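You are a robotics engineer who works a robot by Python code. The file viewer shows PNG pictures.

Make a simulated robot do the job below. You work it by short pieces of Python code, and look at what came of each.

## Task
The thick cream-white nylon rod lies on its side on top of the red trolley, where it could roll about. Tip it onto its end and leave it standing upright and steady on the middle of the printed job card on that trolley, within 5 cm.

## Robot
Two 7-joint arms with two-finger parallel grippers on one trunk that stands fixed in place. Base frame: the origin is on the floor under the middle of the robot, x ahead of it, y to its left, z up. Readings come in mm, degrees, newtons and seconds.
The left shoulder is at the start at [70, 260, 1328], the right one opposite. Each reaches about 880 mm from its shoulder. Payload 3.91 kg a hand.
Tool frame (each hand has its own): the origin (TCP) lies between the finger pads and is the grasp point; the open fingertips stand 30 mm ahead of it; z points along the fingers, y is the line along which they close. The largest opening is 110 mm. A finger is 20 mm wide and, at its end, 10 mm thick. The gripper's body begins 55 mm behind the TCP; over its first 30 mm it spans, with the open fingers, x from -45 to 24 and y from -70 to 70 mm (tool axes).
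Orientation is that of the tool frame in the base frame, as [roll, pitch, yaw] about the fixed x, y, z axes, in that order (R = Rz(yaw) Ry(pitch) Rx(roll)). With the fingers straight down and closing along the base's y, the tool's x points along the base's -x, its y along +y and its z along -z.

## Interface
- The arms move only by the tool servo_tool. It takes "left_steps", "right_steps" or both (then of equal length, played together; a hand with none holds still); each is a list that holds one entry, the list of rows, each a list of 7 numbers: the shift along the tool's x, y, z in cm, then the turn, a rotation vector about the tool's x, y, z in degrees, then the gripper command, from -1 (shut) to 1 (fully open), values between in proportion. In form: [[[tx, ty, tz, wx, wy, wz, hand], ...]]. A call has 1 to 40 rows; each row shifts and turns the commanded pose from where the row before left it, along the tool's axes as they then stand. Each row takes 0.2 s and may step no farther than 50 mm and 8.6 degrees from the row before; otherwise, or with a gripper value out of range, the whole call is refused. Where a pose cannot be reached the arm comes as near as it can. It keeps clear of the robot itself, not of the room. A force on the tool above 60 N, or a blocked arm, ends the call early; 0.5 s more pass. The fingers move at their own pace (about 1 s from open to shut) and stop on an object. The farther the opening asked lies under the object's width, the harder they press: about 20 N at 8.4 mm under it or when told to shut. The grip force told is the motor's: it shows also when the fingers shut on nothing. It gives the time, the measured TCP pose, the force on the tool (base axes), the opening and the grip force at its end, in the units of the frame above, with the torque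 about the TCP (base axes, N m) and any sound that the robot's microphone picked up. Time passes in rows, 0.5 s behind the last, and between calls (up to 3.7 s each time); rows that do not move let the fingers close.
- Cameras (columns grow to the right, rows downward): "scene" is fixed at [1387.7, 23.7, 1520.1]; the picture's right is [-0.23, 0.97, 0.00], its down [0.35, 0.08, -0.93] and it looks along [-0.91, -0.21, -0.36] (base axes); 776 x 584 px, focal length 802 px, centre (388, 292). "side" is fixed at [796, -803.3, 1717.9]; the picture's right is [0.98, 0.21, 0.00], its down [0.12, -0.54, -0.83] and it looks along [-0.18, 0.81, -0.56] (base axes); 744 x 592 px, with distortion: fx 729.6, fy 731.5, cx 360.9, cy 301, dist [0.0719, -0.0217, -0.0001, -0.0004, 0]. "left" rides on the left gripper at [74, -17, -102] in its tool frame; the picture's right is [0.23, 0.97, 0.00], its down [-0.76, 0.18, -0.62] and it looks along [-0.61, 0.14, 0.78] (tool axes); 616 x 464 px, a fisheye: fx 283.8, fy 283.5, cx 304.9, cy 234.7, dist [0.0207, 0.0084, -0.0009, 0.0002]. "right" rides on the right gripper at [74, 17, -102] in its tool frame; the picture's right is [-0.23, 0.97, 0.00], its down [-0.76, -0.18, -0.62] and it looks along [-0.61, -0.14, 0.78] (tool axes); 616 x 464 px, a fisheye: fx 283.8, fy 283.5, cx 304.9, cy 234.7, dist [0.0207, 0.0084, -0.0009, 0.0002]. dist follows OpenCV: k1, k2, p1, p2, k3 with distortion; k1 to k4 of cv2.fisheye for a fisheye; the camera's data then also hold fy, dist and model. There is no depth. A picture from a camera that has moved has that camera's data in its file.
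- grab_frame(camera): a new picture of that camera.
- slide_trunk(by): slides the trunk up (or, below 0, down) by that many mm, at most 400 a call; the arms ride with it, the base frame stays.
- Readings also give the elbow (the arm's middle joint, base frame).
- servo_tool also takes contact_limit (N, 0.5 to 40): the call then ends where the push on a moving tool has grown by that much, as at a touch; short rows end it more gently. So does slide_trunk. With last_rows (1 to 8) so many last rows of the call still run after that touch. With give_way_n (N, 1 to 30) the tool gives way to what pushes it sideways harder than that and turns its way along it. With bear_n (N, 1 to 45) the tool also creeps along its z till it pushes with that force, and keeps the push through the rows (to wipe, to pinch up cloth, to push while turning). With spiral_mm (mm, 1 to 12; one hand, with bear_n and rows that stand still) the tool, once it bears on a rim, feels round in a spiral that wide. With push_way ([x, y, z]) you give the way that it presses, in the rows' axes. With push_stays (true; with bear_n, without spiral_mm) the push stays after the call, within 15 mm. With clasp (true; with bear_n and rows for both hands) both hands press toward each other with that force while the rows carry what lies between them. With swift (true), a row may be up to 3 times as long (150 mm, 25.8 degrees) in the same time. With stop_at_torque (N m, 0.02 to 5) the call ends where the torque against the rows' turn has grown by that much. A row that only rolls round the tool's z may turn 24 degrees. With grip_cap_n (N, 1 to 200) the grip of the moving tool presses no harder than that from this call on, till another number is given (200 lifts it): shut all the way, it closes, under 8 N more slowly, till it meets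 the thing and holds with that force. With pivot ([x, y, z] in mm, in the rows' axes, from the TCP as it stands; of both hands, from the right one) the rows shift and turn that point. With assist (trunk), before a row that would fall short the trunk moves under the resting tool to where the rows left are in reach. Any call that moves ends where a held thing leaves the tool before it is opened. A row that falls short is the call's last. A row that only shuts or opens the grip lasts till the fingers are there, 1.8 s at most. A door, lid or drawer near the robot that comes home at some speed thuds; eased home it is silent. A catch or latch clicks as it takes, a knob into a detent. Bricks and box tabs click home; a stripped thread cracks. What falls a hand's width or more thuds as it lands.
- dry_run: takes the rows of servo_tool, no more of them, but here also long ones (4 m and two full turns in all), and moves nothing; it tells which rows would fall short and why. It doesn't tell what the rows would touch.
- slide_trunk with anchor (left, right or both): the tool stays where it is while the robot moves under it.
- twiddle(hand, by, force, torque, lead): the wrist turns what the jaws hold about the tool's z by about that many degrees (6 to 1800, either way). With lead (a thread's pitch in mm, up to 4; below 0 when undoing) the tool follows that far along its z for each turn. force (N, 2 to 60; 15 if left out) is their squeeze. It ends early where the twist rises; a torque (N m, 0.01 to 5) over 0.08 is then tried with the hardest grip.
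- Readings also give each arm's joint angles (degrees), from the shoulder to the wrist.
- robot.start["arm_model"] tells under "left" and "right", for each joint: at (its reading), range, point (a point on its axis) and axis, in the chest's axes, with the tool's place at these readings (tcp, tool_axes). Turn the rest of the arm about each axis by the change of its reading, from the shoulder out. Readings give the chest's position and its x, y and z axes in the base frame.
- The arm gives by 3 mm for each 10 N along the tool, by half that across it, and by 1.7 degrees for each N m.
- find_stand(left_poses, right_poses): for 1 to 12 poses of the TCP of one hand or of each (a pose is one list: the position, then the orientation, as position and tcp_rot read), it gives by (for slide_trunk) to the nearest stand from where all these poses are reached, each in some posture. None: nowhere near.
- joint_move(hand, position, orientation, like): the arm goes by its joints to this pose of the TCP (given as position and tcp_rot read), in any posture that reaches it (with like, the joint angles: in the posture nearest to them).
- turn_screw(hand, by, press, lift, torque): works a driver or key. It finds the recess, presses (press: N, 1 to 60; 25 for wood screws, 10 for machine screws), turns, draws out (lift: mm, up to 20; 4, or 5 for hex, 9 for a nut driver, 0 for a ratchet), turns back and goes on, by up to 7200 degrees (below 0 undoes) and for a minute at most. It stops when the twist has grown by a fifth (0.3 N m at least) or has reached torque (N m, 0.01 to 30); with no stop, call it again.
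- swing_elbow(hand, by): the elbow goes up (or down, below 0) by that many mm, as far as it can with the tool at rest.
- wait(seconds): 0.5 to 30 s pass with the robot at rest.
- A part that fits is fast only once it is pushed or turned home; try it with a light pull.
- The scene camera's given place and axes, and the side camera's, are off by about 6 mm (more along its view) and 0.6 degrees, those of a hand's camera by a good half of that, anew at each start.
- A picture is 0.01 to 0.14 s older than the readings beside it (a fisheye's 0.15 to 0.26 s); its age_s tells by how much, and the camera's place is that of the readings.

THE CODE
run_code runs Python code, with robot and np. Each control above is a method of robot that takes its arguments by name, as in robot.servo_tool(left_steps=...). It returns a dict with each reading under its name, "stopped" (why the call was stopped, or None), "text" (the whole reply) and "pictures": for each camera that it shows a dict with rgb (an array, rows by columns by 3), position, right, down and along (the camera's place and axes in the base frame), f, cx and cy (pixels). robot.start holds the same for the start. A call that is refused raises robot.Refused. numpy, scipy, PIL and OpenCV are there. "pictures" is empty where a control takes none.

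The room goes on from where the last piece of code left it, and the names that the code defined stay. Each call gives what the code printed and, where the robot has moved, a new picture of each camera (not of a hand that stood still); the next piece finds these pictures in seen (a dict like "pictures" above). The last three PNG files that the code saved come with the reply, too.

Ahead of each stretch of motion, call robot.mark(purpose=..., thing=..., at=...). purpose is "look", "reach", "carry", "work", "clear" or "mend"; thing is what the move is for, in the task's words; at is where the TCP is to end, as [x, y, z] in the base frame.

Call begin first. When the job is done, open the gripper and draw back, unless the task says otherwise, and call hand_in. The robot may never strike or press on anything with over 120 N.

Request:
begin()

```text
The code runs in /workdir/runs/start0.
t: 0.0
left_position: [523.9, 44.0, 1304.0]
left_tcp_rot: [-180.0, -0.1, -180.0]
left_contact_force: [-0.6, -0.6, 0.0]
left_torque: [-0.02, -0.03, 0.0]
left_width: 110.0
left_finger_force: 0.0
left_joint angles: [144.8, -5.2, -139.0, 88.6, -34.7, 55.6, -172.4]
left_elbow: [304.1, 205.9, 1624.2]
right_position: [531.0, -336.8, 1404.8]
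right_tcp_rot: [179.9, 0.0, 180.0]
right_contact_force: [0.3, 0.0, 0.1]
right_torque: [0.01, 0.0, -0.02]
right_width: 109.9
right_finger_force: 0.0
right_joint angles: [148.7, 19.7, -144.8, 76.0, -83.6, 57.4, 121.8]
right_elbow: [281.7, -371.6, 1623.1]
trunk travel left (down, up): [-838.0, 102.0]
chest position: [-0.1, -0.2, 1327.6]
chest axes: [[1.0, -0.0004, -0.0002], [0.0004, 1.0, 0.0001], [0.0002, -0.0001, 1.0]]
at 0 s; pictures: scene, right, left, side
```

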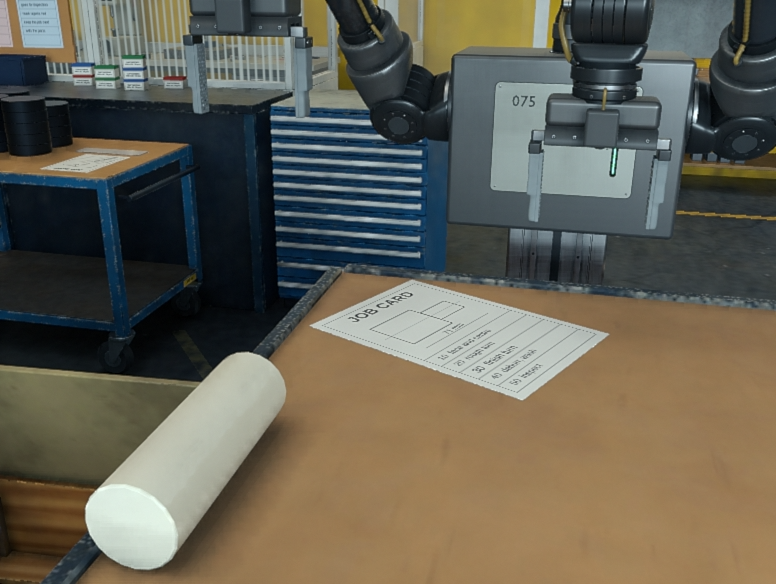

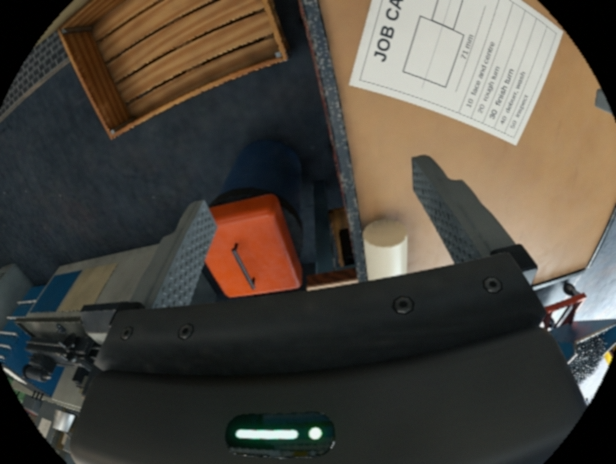

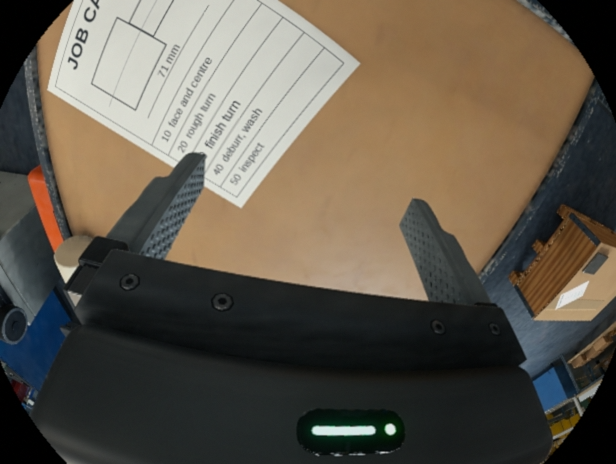

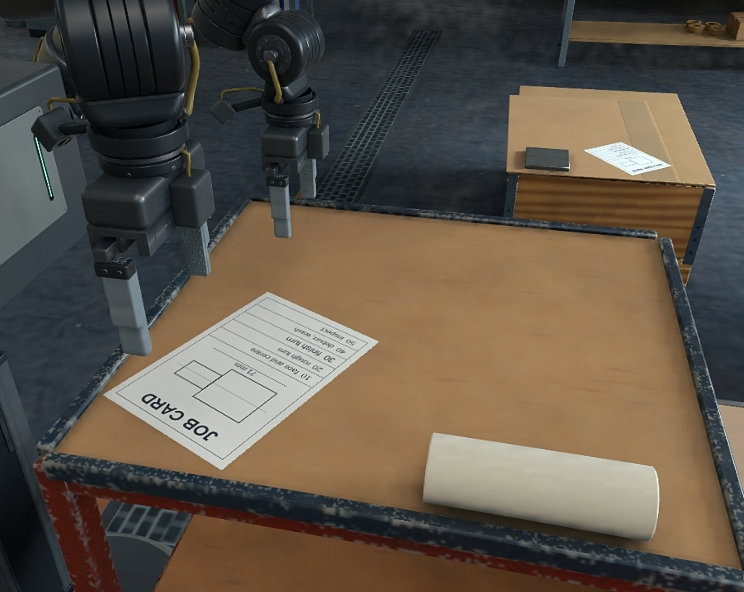

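```python
import numpy as np, cv2
from PIL import Image
S=robot.start
print(S.keys())
for k,p in S['pictures'].items():
    print(k,{a:(b if a!='rgb' else b.shape) for a,b in p.items()})
print(S['arm_model'])
P0=S['pictures']
def crop(p,box,s,name):
    im=Image.fromarray(p['rgb']).crop(box)
    im=im.resize((im.width*s,im.height*s),Image.BICUBIC); im.save(name)
crop(P0['scene'],(60,330,320,584),4,'a.png')
crop(P0['side'],(400,410,700,570),4,'b.png')
crop(P0['right'],(320,0,600,300),4,'c.png')
```

```text
dict_keys(['stopped', 'text', 't', 'left_position', 'left_tcp_rot', 'left_contact_force', 'left_torque', 'left_width', 'left_finger_force', 'left_joint angles', 'left_elbow', 'right_position', 'right_tcp_rot', 'right_contact_force', 'right_torque', 'right_width', 'right_finger_force', 'right_joint angles', 'right_elbow', 'trunk travel left (down, up)', 'chest position', 'chest axes', 'pictures', 'arm_model'])
scene {'position': array([1387.7,   23.7, 1520.1]), 'right': array([-0.2256,  0.9742,  0.    ]), 'down': array([ 0.3462,  0.0802, -0.9347]), 'along': array([-0.9106, -0.2108, -0.3554]), 'f': 802.3, 'cx': 388.0, 'cy': 292.0, 'age_s': 0.12, 'rgb': (584, 776, 3)}
right {'position': array([ 458.4, -319.3, 1506.1]), 'right': array([2.253e-01, 9.743e-01, 8.000e-04]), 'down': array([ 0.7609, -0.1764,  0.6244]), 'along': array([ 0.6085, -0.1401, -0.7811]), 'f': 283.8, 'cx': 304.9, 'cy': 234.7, 'fy': 283.5, 'dist': array([ 0.0207,  0.0084, -0.0009,  0.0002]), 'model': 'fisheye', 'age_s': 0.249, 'rgb': (464, 616, 3)}
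left {'position': array([ 449.2,   26.5, 1406. ]), 'right': array([-2.257e-01,  9.742e-01, -2.000e-04]), 'down': array([0.7624, 0.1768, 0.6225]), 'along': array([ 0.6065,  0.1403, -0.7827]), 'f': 283.8, 'cx': 304.9, 'cy': 234.7, 'fy': 283.5, 'dist': array([ 0.0207,  0.0084, -0.0009,  0.0002]), 'model': 'fisheye', 'age_s': 0.193, 'rgb': (464, 616, 3)}
side {'position': array([ 796. , -803.3, 1717.9]), 'right': array([0.9769, 0.2137, 0.    ]), 'down': array([ 0.119 , -0.5441, -0.8305]), 'along': array([-0.1775,  0.8113, -0.557 ]), 'f': 729.6, 'cx': 360.9, 'cy': 301.0, 'fy': 731.5, 'dist': array([ 0.0719, -0.0217, -0.0001, -0.0004,  0.    ]), 'model': 'radial', 'age_s': 0.072, 'rgb': (592, 744, 3)}
{'left': {'at': [144.83, -5.19, -139.05, 88.63, -34.73, 55.62, -172.4], 'range': [[-66.0, 170.0], [-23.0, 147.0], [-147.0, 147.0], [2.0, 144.0], [-84.0, 84.0], [-115.0, 115.0], [-172.0, 172.0]], 'point': [[69.8, 188.0, 0.1], [69.8, 260.3, 0.1], [134.9, 250.1, 92.5], [304.9, 205.9, 293.1], [460.7, 51.6, 211.1], [524.2, 43.1, 167.4], [524.2, 43.1, 112.4]], 'axis': [[0.0, -1.0, 0.0001], [-0.8175, 0.0001, 0.5759], [-0.5736, 0.0903, -0.8142], [0.5752, 0.7521, -0.3218], [-0.5595, 0.0747, -0.8255], [0.1327, 0.9912, -0.0002], [-0.0003, 0.0003, 1.0]], 'slides': [False, False, False, False, False, False, False], 'tcp': [524.2, 43.1, -22.6], 'tool_axes': [[-1.0, 0.0004, -0.0003], [0.0004, 1.0, -0.0003], [0.0003, -0.0003, -1.0]]}, 'right': {'at': [148.69, 19.72, -144.82, 76.04, -83.65, 57.41, 121.84], 'range': [[-66.0, 170.0], [-23.0, 147.0], [-147.0, 147.0], [2.0, 144.0], [-84.0, 84.0], [-115.0, 115.0], [-172.0, 172.0]], 'point': [[69.8, -187.6, 0.1], [69.8, -260.0, 0.1], [125.3, -298.3, 91.4], [279.6, -370.8, 296.5], [495.8, -281.7, 309.4], [530.3, -337.2, 267.7], [530.5, -337.2, 212.7]],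 'axis': [[0.0, -1.0, 0.0001], [0.8544, -0.0001, -0.5195], [0.4891, -0.3373, 0.8044], [-0.3491, 0.7695, 0.5349], [0.2818, -0.4582, 0.843], [0.8496, 0.5274, 0.0026], [0.0026, 0.0006, -1.0]], 'slides': [False, False, False, False, False, False, False], 'tcp': [530.8, -337.1, 77.7], 'tool_axes': [[-1.0, 0.0001, -0.0026], [0.0001, 1.0, 0.0006], [0.0026, 0.0006, -1.0]]}}
at 0 s; pictures: a.png, b.png, c.png
```

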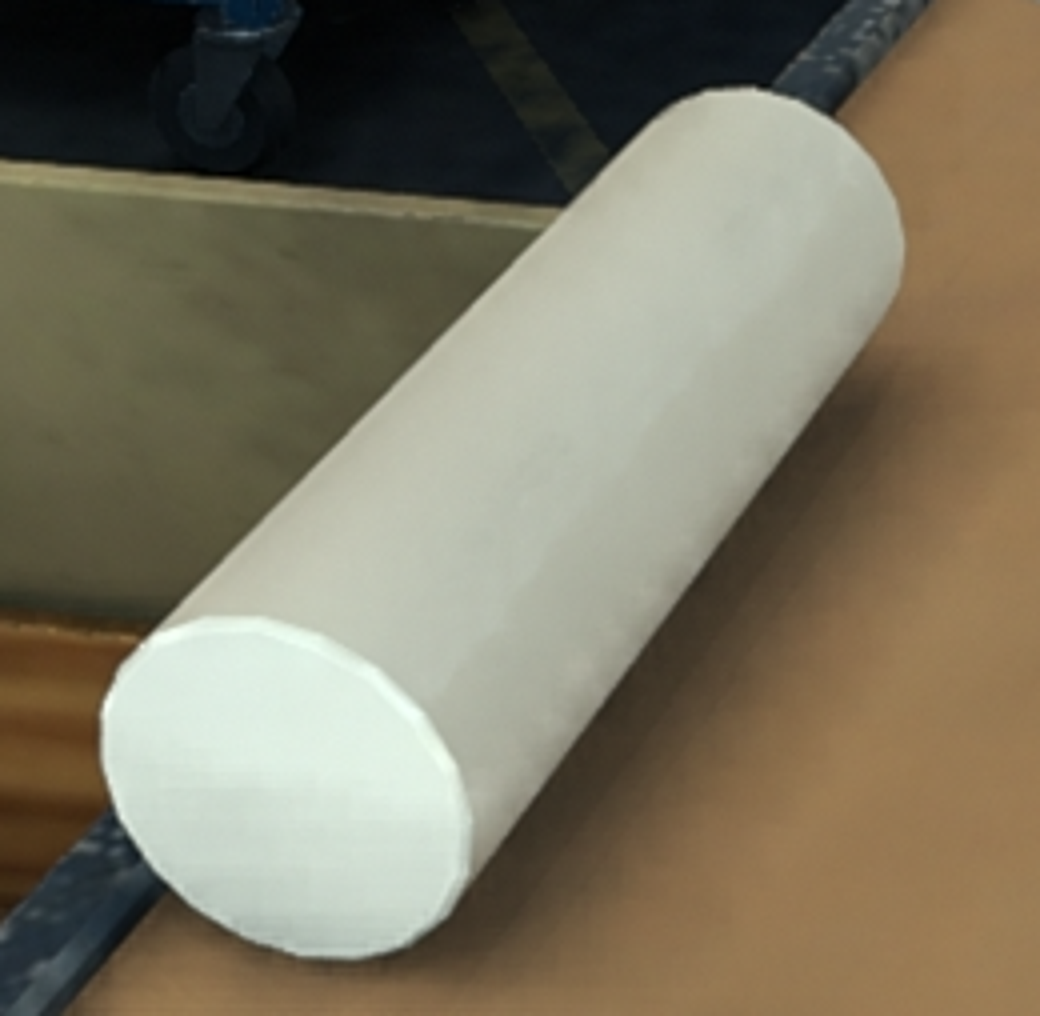

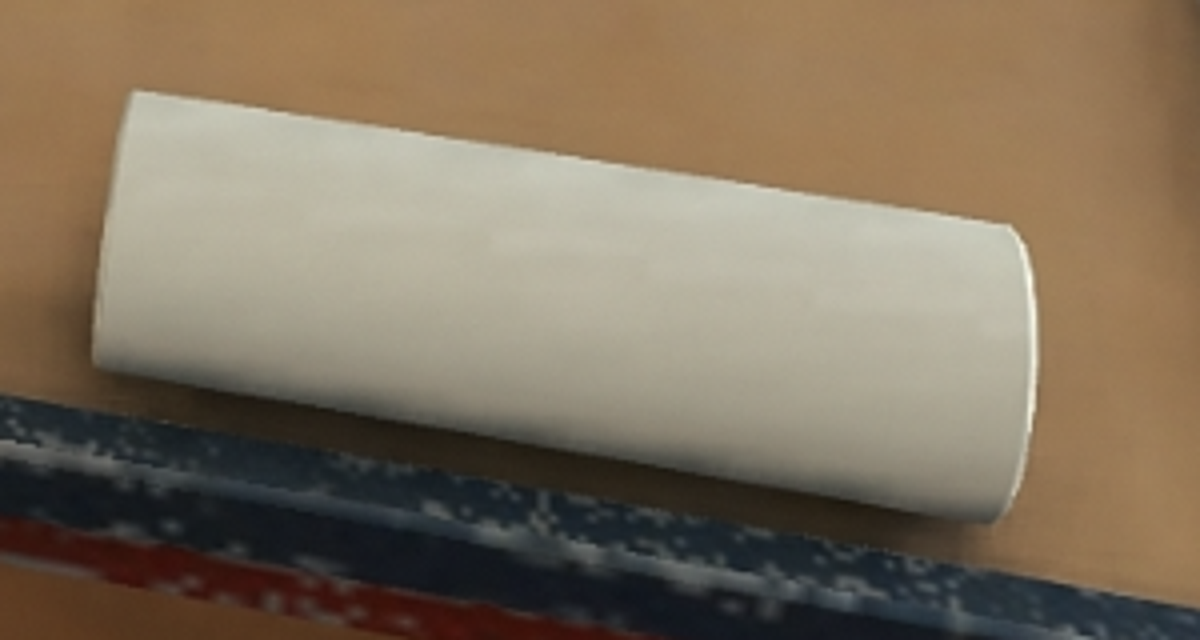

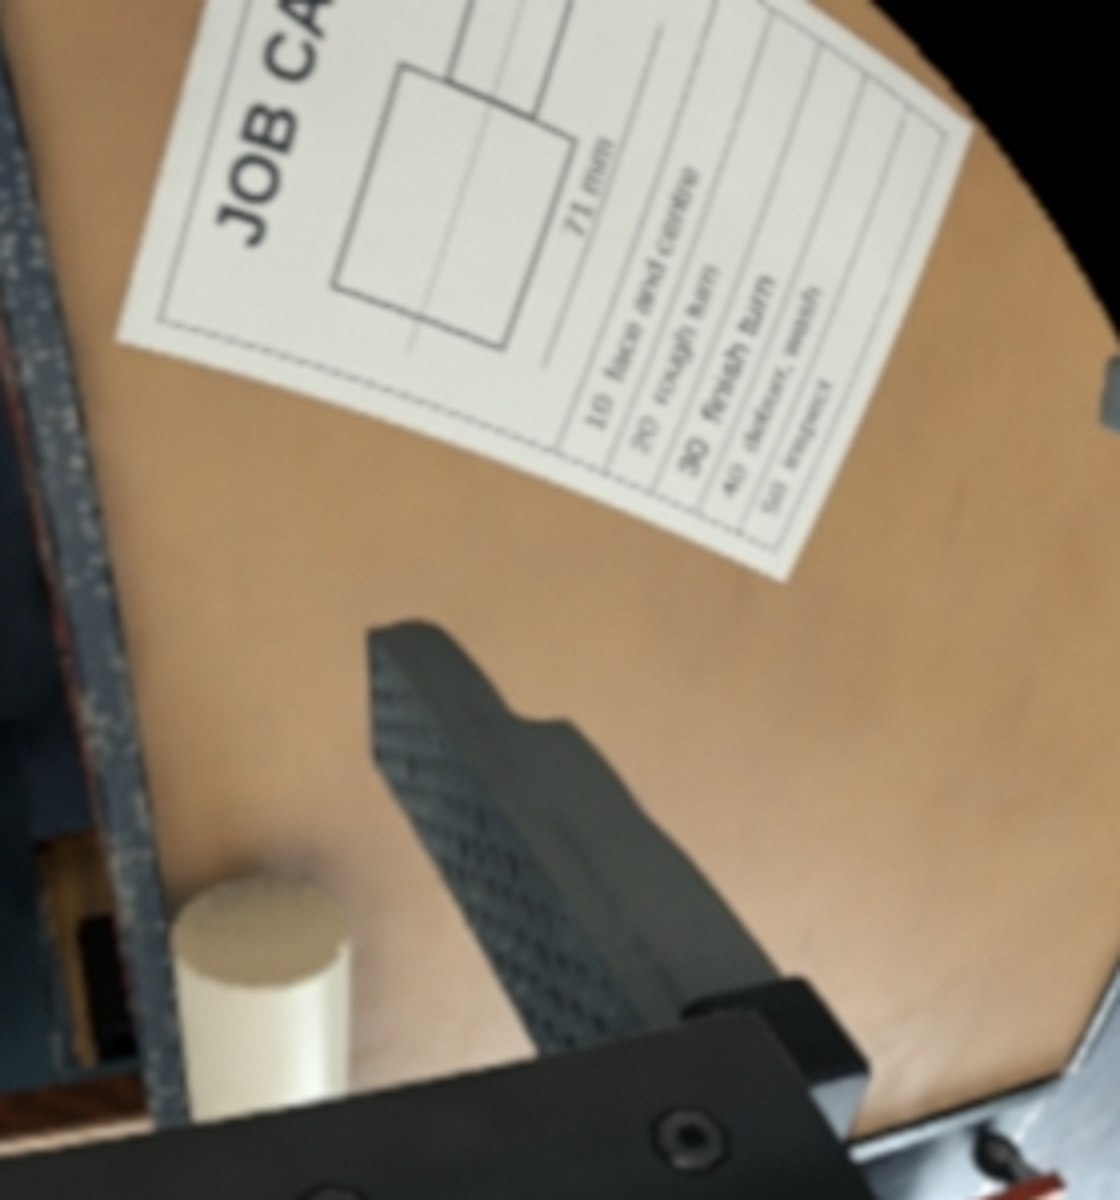

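```python
def ray(p,uv):
    uv=np.array(uv,float).reshape(-1,1,2)
    K=np.array([[p['f'],0,p['cx']],[0,p.get('fy',p['f']),p['cy']],[0,0,1]])
    m=p.get('model')
    if m=='fisheye': n=cv2.fisheye.undistortPoints(uv,K,np.array(p['dist'],float))
    elif m=='radial': n=cv2.undistortPoints(uv,K,np.array(p['dist'],float))
    else: n=cv2.undistortPoints(uv,K,None)
    n=n.reshape(-1,2)
    d=n[:,:1]*p['right']+n[:,1:]*p['down']+p['along']
    d/=np.linalg.norm(d,axis=1)[:,None]
    return d if len(d)>1 else d[0]
def proj(p,X):
    X=np.array(X,float).reshape(-1,3)-p['position']
    c=np.stack([X@p['right'],X@p['down'],X@p['along']],1)
    K=np.array([[p['f'],0,p['cx']],[0,p.get('fy',p['f']),p['cy']],[0,0,1]])
    m=p.get('model')
    if m=='fisheye': uv,_=cv2.fisheye.projectPoints(c.reshape(-1,1,3),np.zeros(3),np.zeros(3),K,np.array(p['dist'],float))
    else: uv,_=cv2.projectPoints(c,np.zeros(3),np.zeros(3),K,np.array(p['dist'],float) if m else None)
    return uv.reshape(-1,2)
def tri(obs):
    A=np.zeros((3,3));b=np.zeros(3);L=[]
    for p,uv in obs:
        d=ray(p,uv);M=np.eye(3)-np.outer(d,d);A+=M;b+=M@p['position'];L.append((M,p['position']))
    X=np.linalg.solve(A,b)
    return X,[round(float(np.linalg.norm(M@(X-o))),1) for M,o in L]
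sc,sd,rc,lc=[P0[k] for k in('scene','side','right','left')]
corn={'A':[(sc,(310,326)),(sd,(222,469)),(rc,(349.3,85)),(lc,(48,90))],
'B':[(sc,(414,279.5)),(sd,(103,394))],
'C':[(sc,(609,334)),(sd,(268,292)),(rc,(563.3,31.8)),(lc,(360,63))],
'D':[(sc,(524,400)),(sd,(378.5,342)),(rc,(516.5,145.5)),(lc,(241,208))]}
CC={}
for k,o in corn.items():
    X,r=tri(o);CC[k]=X;print(k,X.round(1),r)
    if len(o)>2: print('   fixed',tri(o[:2])[0].round(1),' hands',tri(o[2:])[0].round(1))
print(np.mean(list(CC.values()),0))
for a,b in ['AB','BC','CD','DA']: print(a,b,np.linalg.norm(CC[a]-CC[b]))
crop(sc,(290,255,630,415),4,'a.png')
crop(sd,(20,270,400,500),3,'b.png')
crop(lc,(20,0,400,320),3,'c.png')
```

```text
A [ 523.7 -277.7 1122.1] [7.1, 7.6, 3.6, 2.5]
   fixed [ 523.3 -280.1 1123. ]  hands [ 524.1 -275.5 1122.1]
B [ 331.4 -188.3 1121.1] [9.8, 9.8]
C [ 457.6   81.5 1119.1] [6.9, 10.8, 5.2, 2.0]
   fixed [ 456.    80.2 1117. ]  hands [ 458.    80.6 1125.6]
D [ 648.2   -7.8 1120. ] [5.7, 10.3, 5.9, 0.4]
   fixed [ 644.7   -8.9 1116.4]  hands [ 647.7   -6.7 1124.7]
[ 490.21938354  -98.0539989  1120.59920467]
A B 212.12079546549234
B C 297.82259271460293
C D 210.4981488687189
D A 297.22201251732236
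at 0 s; pictures: a.png, b.png, c.png
```

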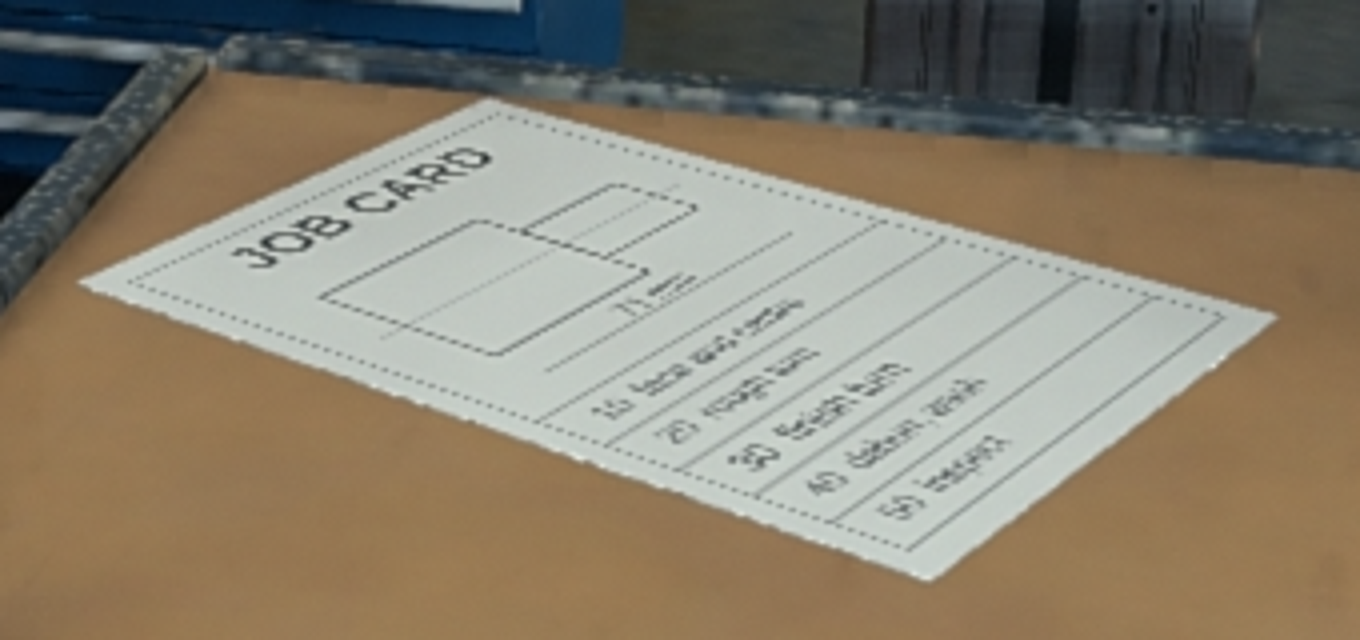

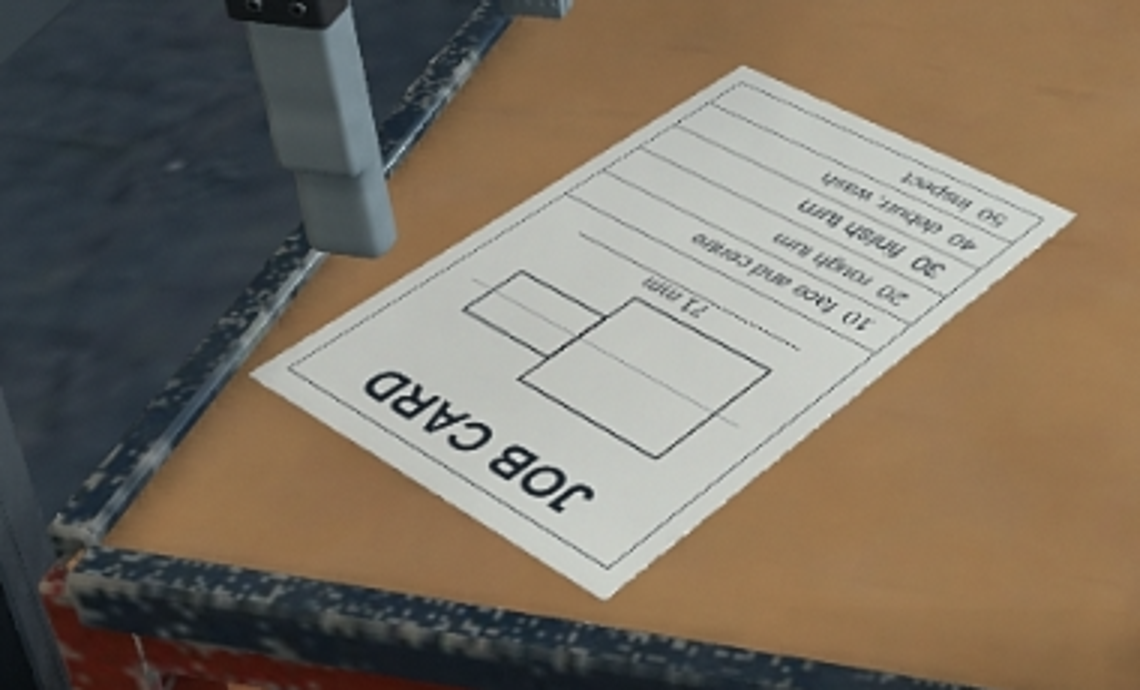

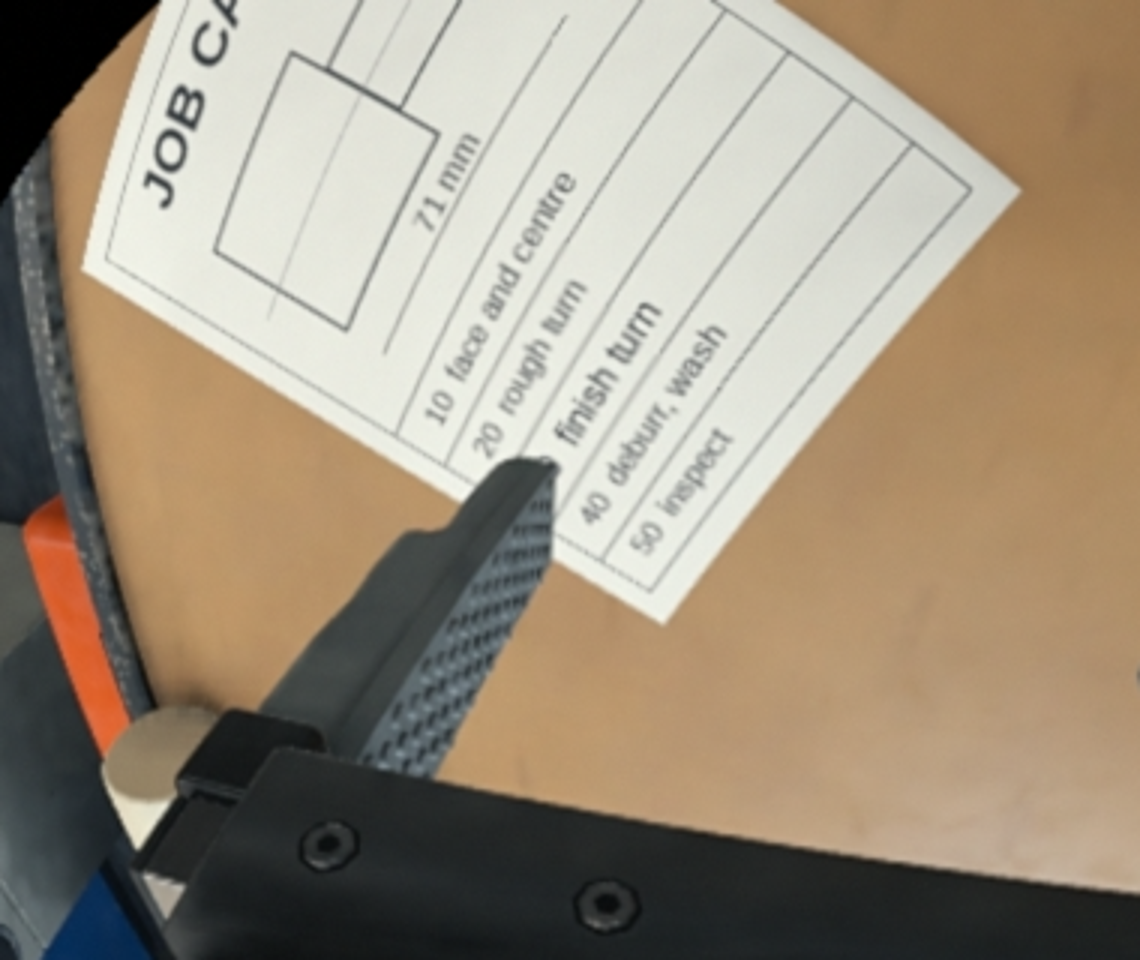

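```python
from scipy.optimize import least_squares
from scipy.spatial.transform import Rotation as Rot
def cv_(x0,y0,s,pts): return {k:(x0+u/s-.5,y0+v/s-.5) for k,(u,v) in pts.items()}
feat={'scene':cv_(290,255,4,dict(R1=(319,297),R2=(480,220),R3=(649,272),R4=(497,355),A=(78,283),B=(490,97),C=(1278,316),D=(931,581))),
'side':cv_(20,270,3,dict(R1=(660,458),R2=(518,379),R3=(636,297),R4=(771,371),A=(606,601),B=(249,374),C=(743,65),D=(1077,214))),
'left':cv_(20,0,3,dict(R1=(216,252),R2=(293,52),R3=(439,133),R4=(347,330),A=(82,268),C=(1021,190),D=(665,625))),
'right':cv_(320,0,4,dict(R1=(333,286),R2=(402,64),R3=(576,141),R4=(503,349),A=(116,340),C=(974,127),D=(786,582)))}
def L_(x0,y0,s,pts): return [(x0+u/s-.5,y0+v/s-.5) for u,v in pts]
sil={'scene':L_(60,330,4,[(180,610),(400,378),(640,130),(490,852),(700,565),(880,315)]),
'side':L_(400,410,4,[(150,92),(570,156),(990,222),(110,370),(550,445),(980,522)]),
'right':L_(320,0,4,[(176,990),(190,1110),(352,980),(347,1080)])}
capF={'scene':L_(60,330,4,[(101,720),(122,820),(200,915),(340,961),(440,925),(472,840),(430,718),(330,638),(240,616),(150,638)]),
'side':L_(400,410,4,[(1020,235),(1036,300),(1038,370),(1028,460),(1005,515)])}
capN={'scene':L_(60,330,4,[(690,95),(750,87),(820,110),(880,170),(905,245)]),
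'side':L_(400,410,4,[(131,95),(110,200),(95,320),(93,358)]),
'right':L_(320,0,4,[(172,938),(200,975),(260,988),(320,970),(349,925),(320,890),(260,877),(200,895)]),
'left':L_(20,0,3,[(103,770),(125,728),(175,706),(135,800)])}
names=['scene','side','left','right']
def adj(p,c):
    R=Rot.from_rotvec(np.radians(c[3:6])).as_matrix();q=dict(p)
    q['position']=p['position']+c[:3]
    for k in('right','down','along'): q[k]=R@p[k]
    return q
def unpack(x):
    cams={n:adj(P0[n],x[6*i:6*i+6]) for i,n in enumerate(names)}
    return cams,x[24:]
def res(x):
    cams,y=unpack(x);r=[]
    for i,n in enumerate(names):
        s=1 if i<2 else .55
        r+=list(x[6*i:6*i+3]/(4*s))+list(x[6*i+3:6*i+6]/(.4*s))
    cx,cy,z,th=y[:4];e1=np.array([np.cos(th),np.sin(th),0]);e2=np.array([-np.sin(th),np.cos(th),0]);c=np.array([cx,cy,z])
    pts=dict(A=c+105*e1-148.5*e2,B=c-105*e1-148.5*e2,C=c-105*e1+148.5*e2,D=c+105*e1+148.5*e2)
    for j in range(4): pts['R%d'%(j+1)]=np.array([y[4+2*j],y[5+2*j],z])
    for n in names:
        for k,uv in feat[n].items(): r+=list((proj(cams[n],pts[k])[0]-uv)/.6)
    rx,ry,ra,rl,rr=y[12:17];c=np.array([rx,ry,z-.3+rr]);a=np.array([np.cos(ra),np.sin(ra),0])
    for n,pp in sil.items():
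        for d in ray(cams[n],pp):
            m=np.cross(d,a);m/=np.linalg.norm(m);r.append((abs(m@(c-cams[n]['position']))-rr)/.7)
    for sg,cap in((1,capF),(-1,capN)):
        e=c+sg*a*rl/2;t=np.linspace(0,2*np.pi,721);b=np.cross([0,0,1],a)
        circ=e+(rr-.3)*(np.outer(np.cos(t),b)+np.outer(np.sin(t),[0,0,1]))
        for n,pp in cap.items():
            uv=proj(cams[n],circ)
            for q in pp:
                dd=np.linalg.norm(uv-q,axis=1);i=min(max(dd.argmin(),1),719);tt=uv[i+1]-uv[i-1];tt/=np.linalg.norm(tt)
                r.append((tt[0]*(q[1]-uv[i,1])-tt[1]*(q[0]-uv[i,0]))/.8)
    return np.array(r)
x0=np.r_[np.zeros(24),490,-98,1121,np.radians(-25),np.array([tri([(P0[n],feat[n]['R%d'%j]) for n in names])[0][:2] for j in range(1,5)]).ravel(),870,-250,0.05,230,35]
o=least_squares(res,x0,x_scale='jac')
cams,y=unpack(o.x)
print(o.x[:24].reshape(4,6).round(2));print(y.round(3));print(np.sqrt(np.mean(o.fun**2)),np.abs(o.fun).max())
sig=np.sqrt(np.diag(np.linalg.inv(o.jac.T@o.jac)));print(sig[24:].round(2))
def onz(p,uv,z):
    d=ray(p,uv);return p['position']+d*(z-p['position'][2])/d[2]
for uv in [(52,455),(250,202),(660,240),(400,508),(720,565),(60,463),(400,520)]:
    print(uv,onz(cams['side'],uv,y[2]).round(0),onz(cams['side'],uv,y[2]+12).round(0))
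for uv in [(343,272),(290,333),(75,584),(776,315)]: print(uv,onz(cams['scene'],uv,y[2]).round(0))
```

```text
[[-1.03 -1.7  -2.85  0.59 -0.05  0.19]
 [ 3.17  3.63 -1.37  0.52  0.49  0.15]
 [ 1.18  0.03  1.01  0.01 -0.01 -0.01]
 [-1.82 -0.61  0.26 -0.02  0.25 -0.1 ]]
[ 4.89242e+02 -9.74300e+01  1.12326e+03 -4.34000e-01  5.15126e+02
 -2.01739e+02  4.41836e+02 -1.67814e+02  4.69929e+02 -1.07673e+02
  5.42314e+02 -1.41570e+02  8.60309e+02 -2.58320e+02  4.00000e-03
  2.24787e+02  3.57600e+01]
1.4811460422399325 7.833932616159141
[1.56 1.59 1.55 0.   1.57 1.61 1.59 1.63 1.59 1.61 1.58 1.59 1.61 1.61
 0.   0.69 0.14]
(52, 455) [ 330. -293. 1123.] [ 340. -303. 1135.]
(250, 202) [ 324.  369. 1123.] [ 334.  345. 1135.]
(660, 240) [1048.  367. 1123.] [1043.  344. 1135.]
(400, 508) [ 723. -288. 1123.] [ 725. -298. 1135.]
(720, 565) [1028. -288. 1123.] [1023. -298. 1135.]
(60, 463) [ 346. -302. 1123.] [ 355. -312. 1135.]
(400, 520) [ 726. -303. 1123.] [ 727. -313. 1135.]
(343, 272) [ 324. -292. 1123.]
(290, 333) [ 551. -292. 1123.]
(75, 584) [ 997. -291. 1123.]
(776, 315) [ 340.  295. 1123.]
at 0 s; pictures: none, as the robot has not moved
```

```python
print(np.argsort(-np.abs(o.fun))[:6],np.sort(np.abs(o.fun))[::-1][:6].round(1),len(o.fun))
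o=least_squares(res,o.x,x_scale='jac',loss='soft_l1');cams,y=unpack(o.x);print(y.round(3))
AM=S['arm_model']['right']
def fk(q,AM=AM,chest=np.array([0,0,1327.6])):
    R=np.eye(3);t=np.zeros(3);pts=[]
    for i in range(7):
        p=np.array(AM['point'][i]);a=np.array(AM['axis'][i]);a=a/np.linalg.norm(a)
        pts.append(R@p+t+chest)
        Ri=Rot.from_rotvec(a*np.radians(q[i]-AM['at'][i])).as_matrix()
        t=R@(p-Ri@p)+t;R=R@Ri
    return R@np.array(AM['tcp'])+t+chest,R@np.array(AM['tool_axes']).T,np.array(pts)
q0=np.array(AM['at'])
for q4 in (2,10,20,30,40):
    q=q0.copy();q[3]=q4;P=fk(q)[2];print(q4,np.linalg.norm(P[5]-P[1]))
def Rg(phi,head=180):
    # lean phi of the fingers toward -tool x ; head = heading of tool x when fingers are down
    return (Rot.from_euler('z',head-180,degrees=True)*Rot.from_euler('y',-phi,degrees=True)*Rot.from_euler('xyz',[180,0,180],degrees=True)).as_matrix()
def eul(R): return Rot.from_matrix(R).as_euler('xyz',degrees=True)
rodc=np.array([y[12],y[13],y[2]+y[16]])
print(rodc,Rg(38).round(2))
for phi in (25,30,33,36,39,42,45):
    for off in (0,-15):
        R=Rg(phi);p=rodc+[off,0,0]-R[:,2]*16
        r=robot.find_stand(right_poses=[list(p)+list(eul(R))])
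        print(phi,off,p.round(0),r.get('text'))
crop(sd,(20,60,240,370),4,'a.png');crop(sd,(190,60,350,250),6,'b.png');crop(sc,(510,40,700,240),5,'c.png')
```

```text
[112 110 114 111 113  54] [7.8 6.3 6.2 4.6 4.2 3.1] 136
[ 4.910430e+02 -9.750100e+01  1.122531e+03 -4.350000e-01  5.167760e+02
 -2.014400e+02  4.435880e+02 -1.677370e+02  4.718060e+02 -1.075930e+02
  5.441760e+02 -1.412340e+02  8.595430e+02 -2.572350e+02  5.000000e-03
  2.192580e+02  3.588900e+01]
2 624.8038389339932
10 626.9543103690753
20 625.6176024321279
30 619.8220941903132
40 609.6204992881961
[ 859.5425681  -257.23482172 1158.42003886] [[-0.79  0.    0.62]
 [ 0.    1.    0.  ]
 [-0.62  0.   -0.79]]
25 0 [ 853. -257. 1173.] by: None
25 -15 [ 838. -257. 1173.] by: None
30 0 [ 852. -257. 1172.] by: None
30 -15 [ 837. -257. 1172.] by: None
33 0 [ 851. -257. 1172.] by: None
33 -15 [ 836. -257. 1172.] by: None
36 0 [ 850. -257. 1171.] by: None
36 -15 [ 835. -257. 1171.] by: 0.0
39 0 [ 849. -257. 1171.] by: None
39 -15 [ 834. -257. 1171.] by: 0.0
42 0 [ 849. -257. 1170.] by: 0.0
42 -15 [ 834. -257. 1170.] by: 0.0
45 0 [ 848. -257. 1170.] by: 0.0
45 -15 [ 833. -257. 1170.] by: 0.0
at 0 s; pictures: scene, side, a.png, b.png, c.png
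```

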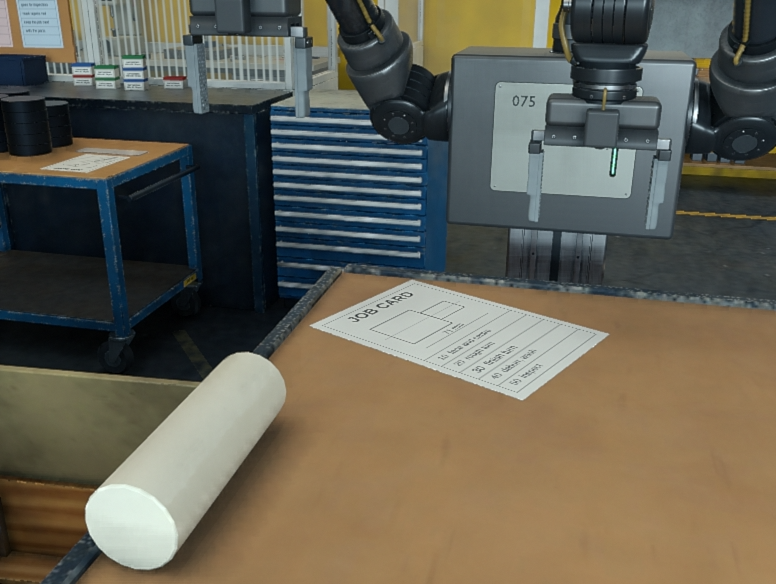

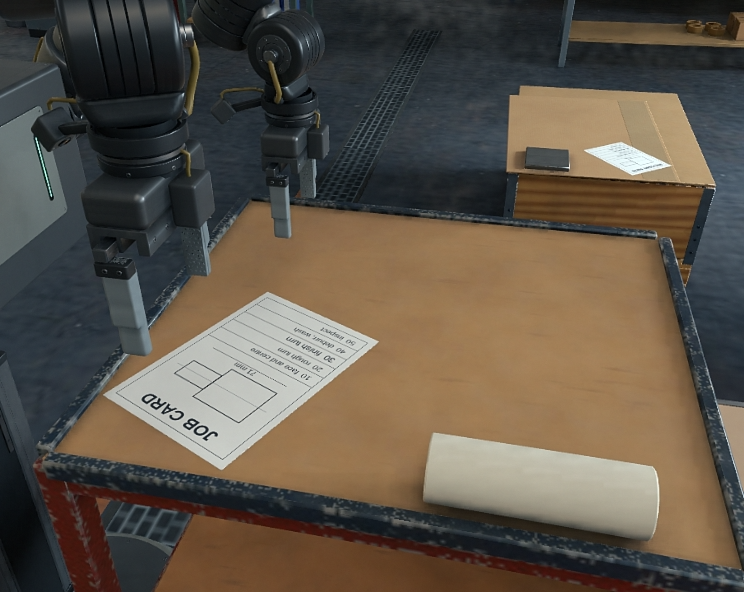

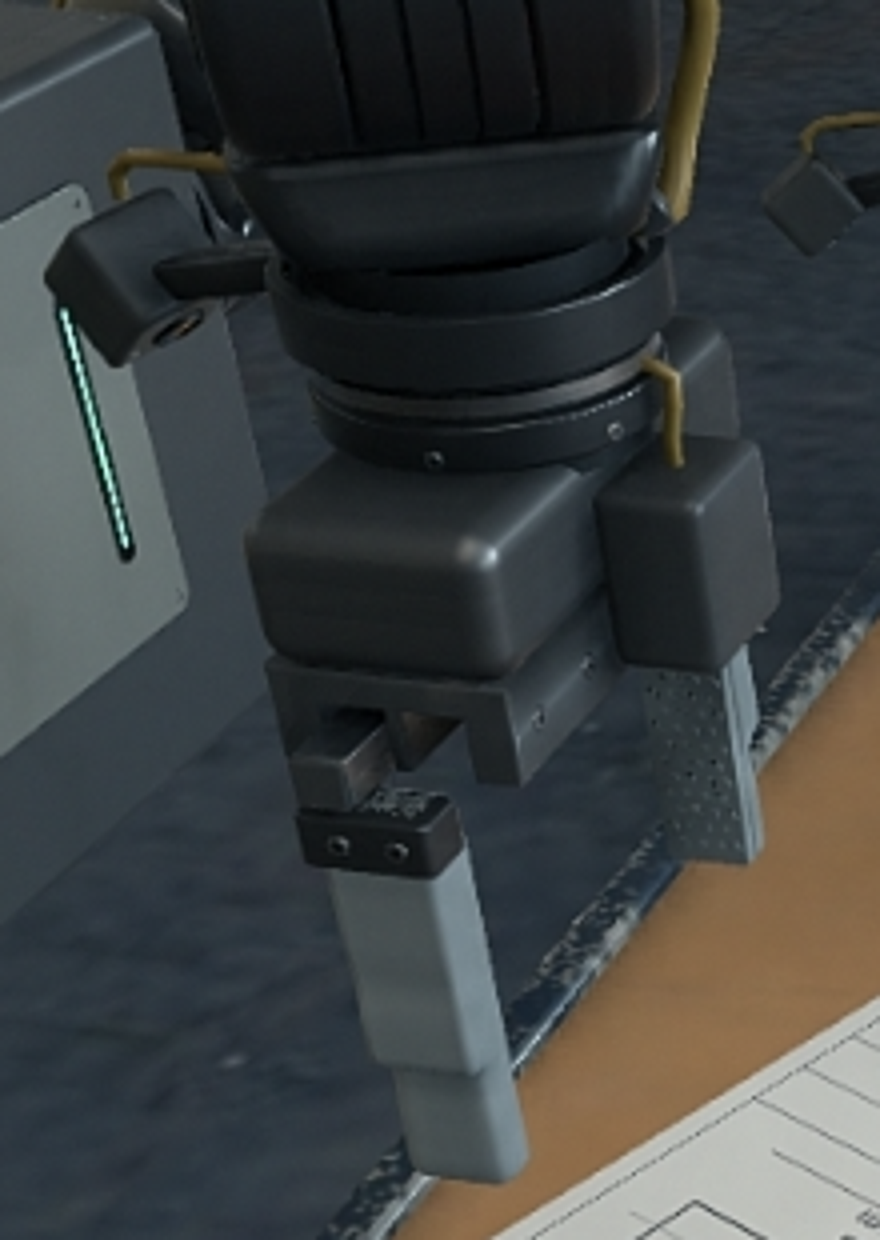

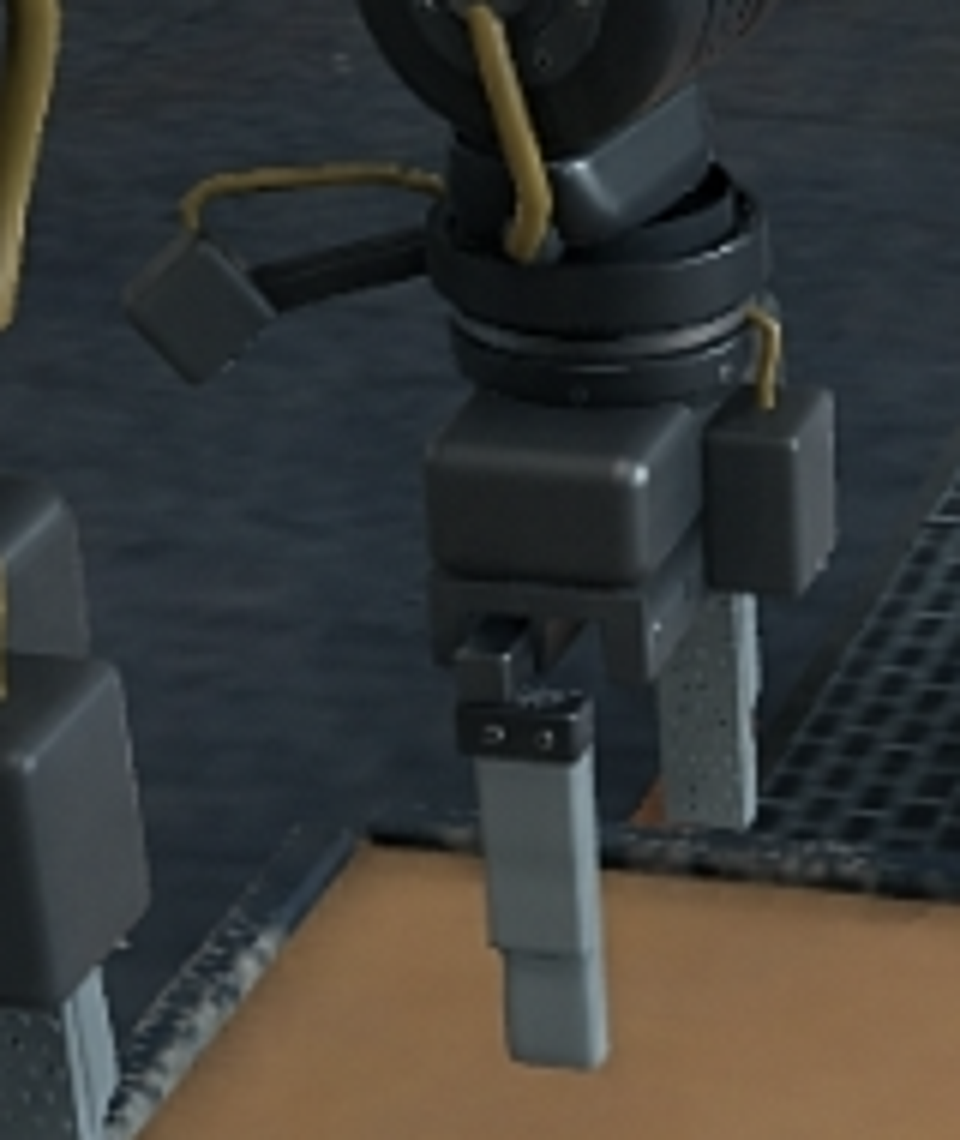

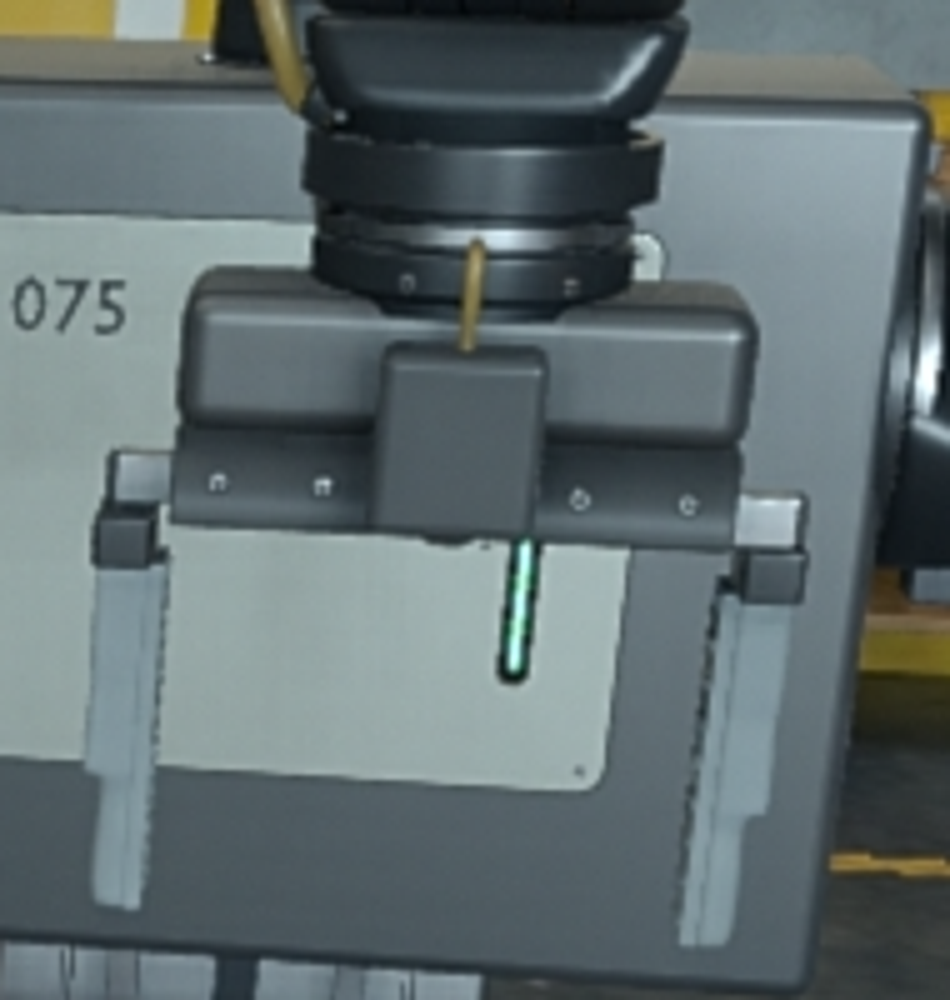

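```python
def cyl_pts(c,a,L,r,n=90):
    a=np.array(a,float);b=np.cross(a,[0,0,1.]) if abs(a[2])<.9 else np.cross(a,[1.,0,0]);b/=np.linalg.norm(b);d=np.cross(a,b)
    t=np.linspace(0,2*np.pi,n);ring=r*(np.outer(np.cos(t),b)+np.outer(np.sin(t),d))
    return np.r_[c+a*L/2+ring,c-a*L/2+ring]
def over(p,pts,box,s,name,img=None):
    im=np.array(Image.fromarray(p['rgb'] if img is None else img).crop(box).resize(((box[2]-box[0])*s,(box[3]-box[1])*s),Image.BICUBIC))
    for u,v in proj(p,pts):
        if np.isfinite(u) and abs(u)<5000 and abs(v)<5000: cv2.circle(im,(int((u+.5-box[0])*s),int((v+.5-box[1])*s)),1,(255,0,0),-1)
    Image.fromarray(im).save(name)
pts=cyl_pts(rodc,[np.cos(y[14]),np.sin(y[14]),0],y[15],y[16])
over(cams['side'],pts,(400,410,700,570),4,'a.png')
over(cams['scene'],pts,(60,330,320,584),4,'b.png')
print(o.x[:24].reshape(4,6).round(2))
# hand geometry overlay: camera point, finger tips
def pose(r,h): return np.array(r[h+'_position'],float),Rot.from_euler('xyz',r[h+'_tcp_rot'],degrees=True).as_matrix()
pts=[]
for h,sy in(('left',-17),('right',17)):
    p,R=pose(S,h)
    loc=[[74,sy,-102]]+[[a,b,30] for a in(-10,10) for b in(-65,-55,55,65)]+[[a,b,-55] for a in(-45,24) for b in(-70,70)]
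    pts+=[p+R@np.array(l) for l in loc]
over(cams['side'],np.array(pts),(20,60,350,370),4,'c.png')
p,R=pose(S,'left')
for uv in [(125,295),(200,385),(275,315),(200,232),(425,255)]:
    q=(190+uv[0]/6-.5,60+uv[1]/6-.5);d=ray(cams['side'],q);o_=cams['side']['position']
    X=o_+d*((p[1]-17-10)-o_[1])/d[1];print(uv,(R.T@(X-p)).round(0))
```

```text
[[-7.3   0.41 -3.24  0.49 -0.27  0.35]
 [-0.11 -1.07  9.55  0.23  0.01 -0.12]
 [ 2.79  0.1   0.21  0.01 -0.05  0.01]
 [-0.66  0.09 -0.58 -0.07  0.13 -0.02]]
(125, 295) [  95.  -27. -120.]
(200, 385) [  81.  -27. -102.]
(275, 315) [  63.  -27. -119.]
(200, 232) [  77.  -27. -134.]
(425, 255) [  30.  -27. -133.]
at 0 s; pictures: a.png, b.png, c.png
```

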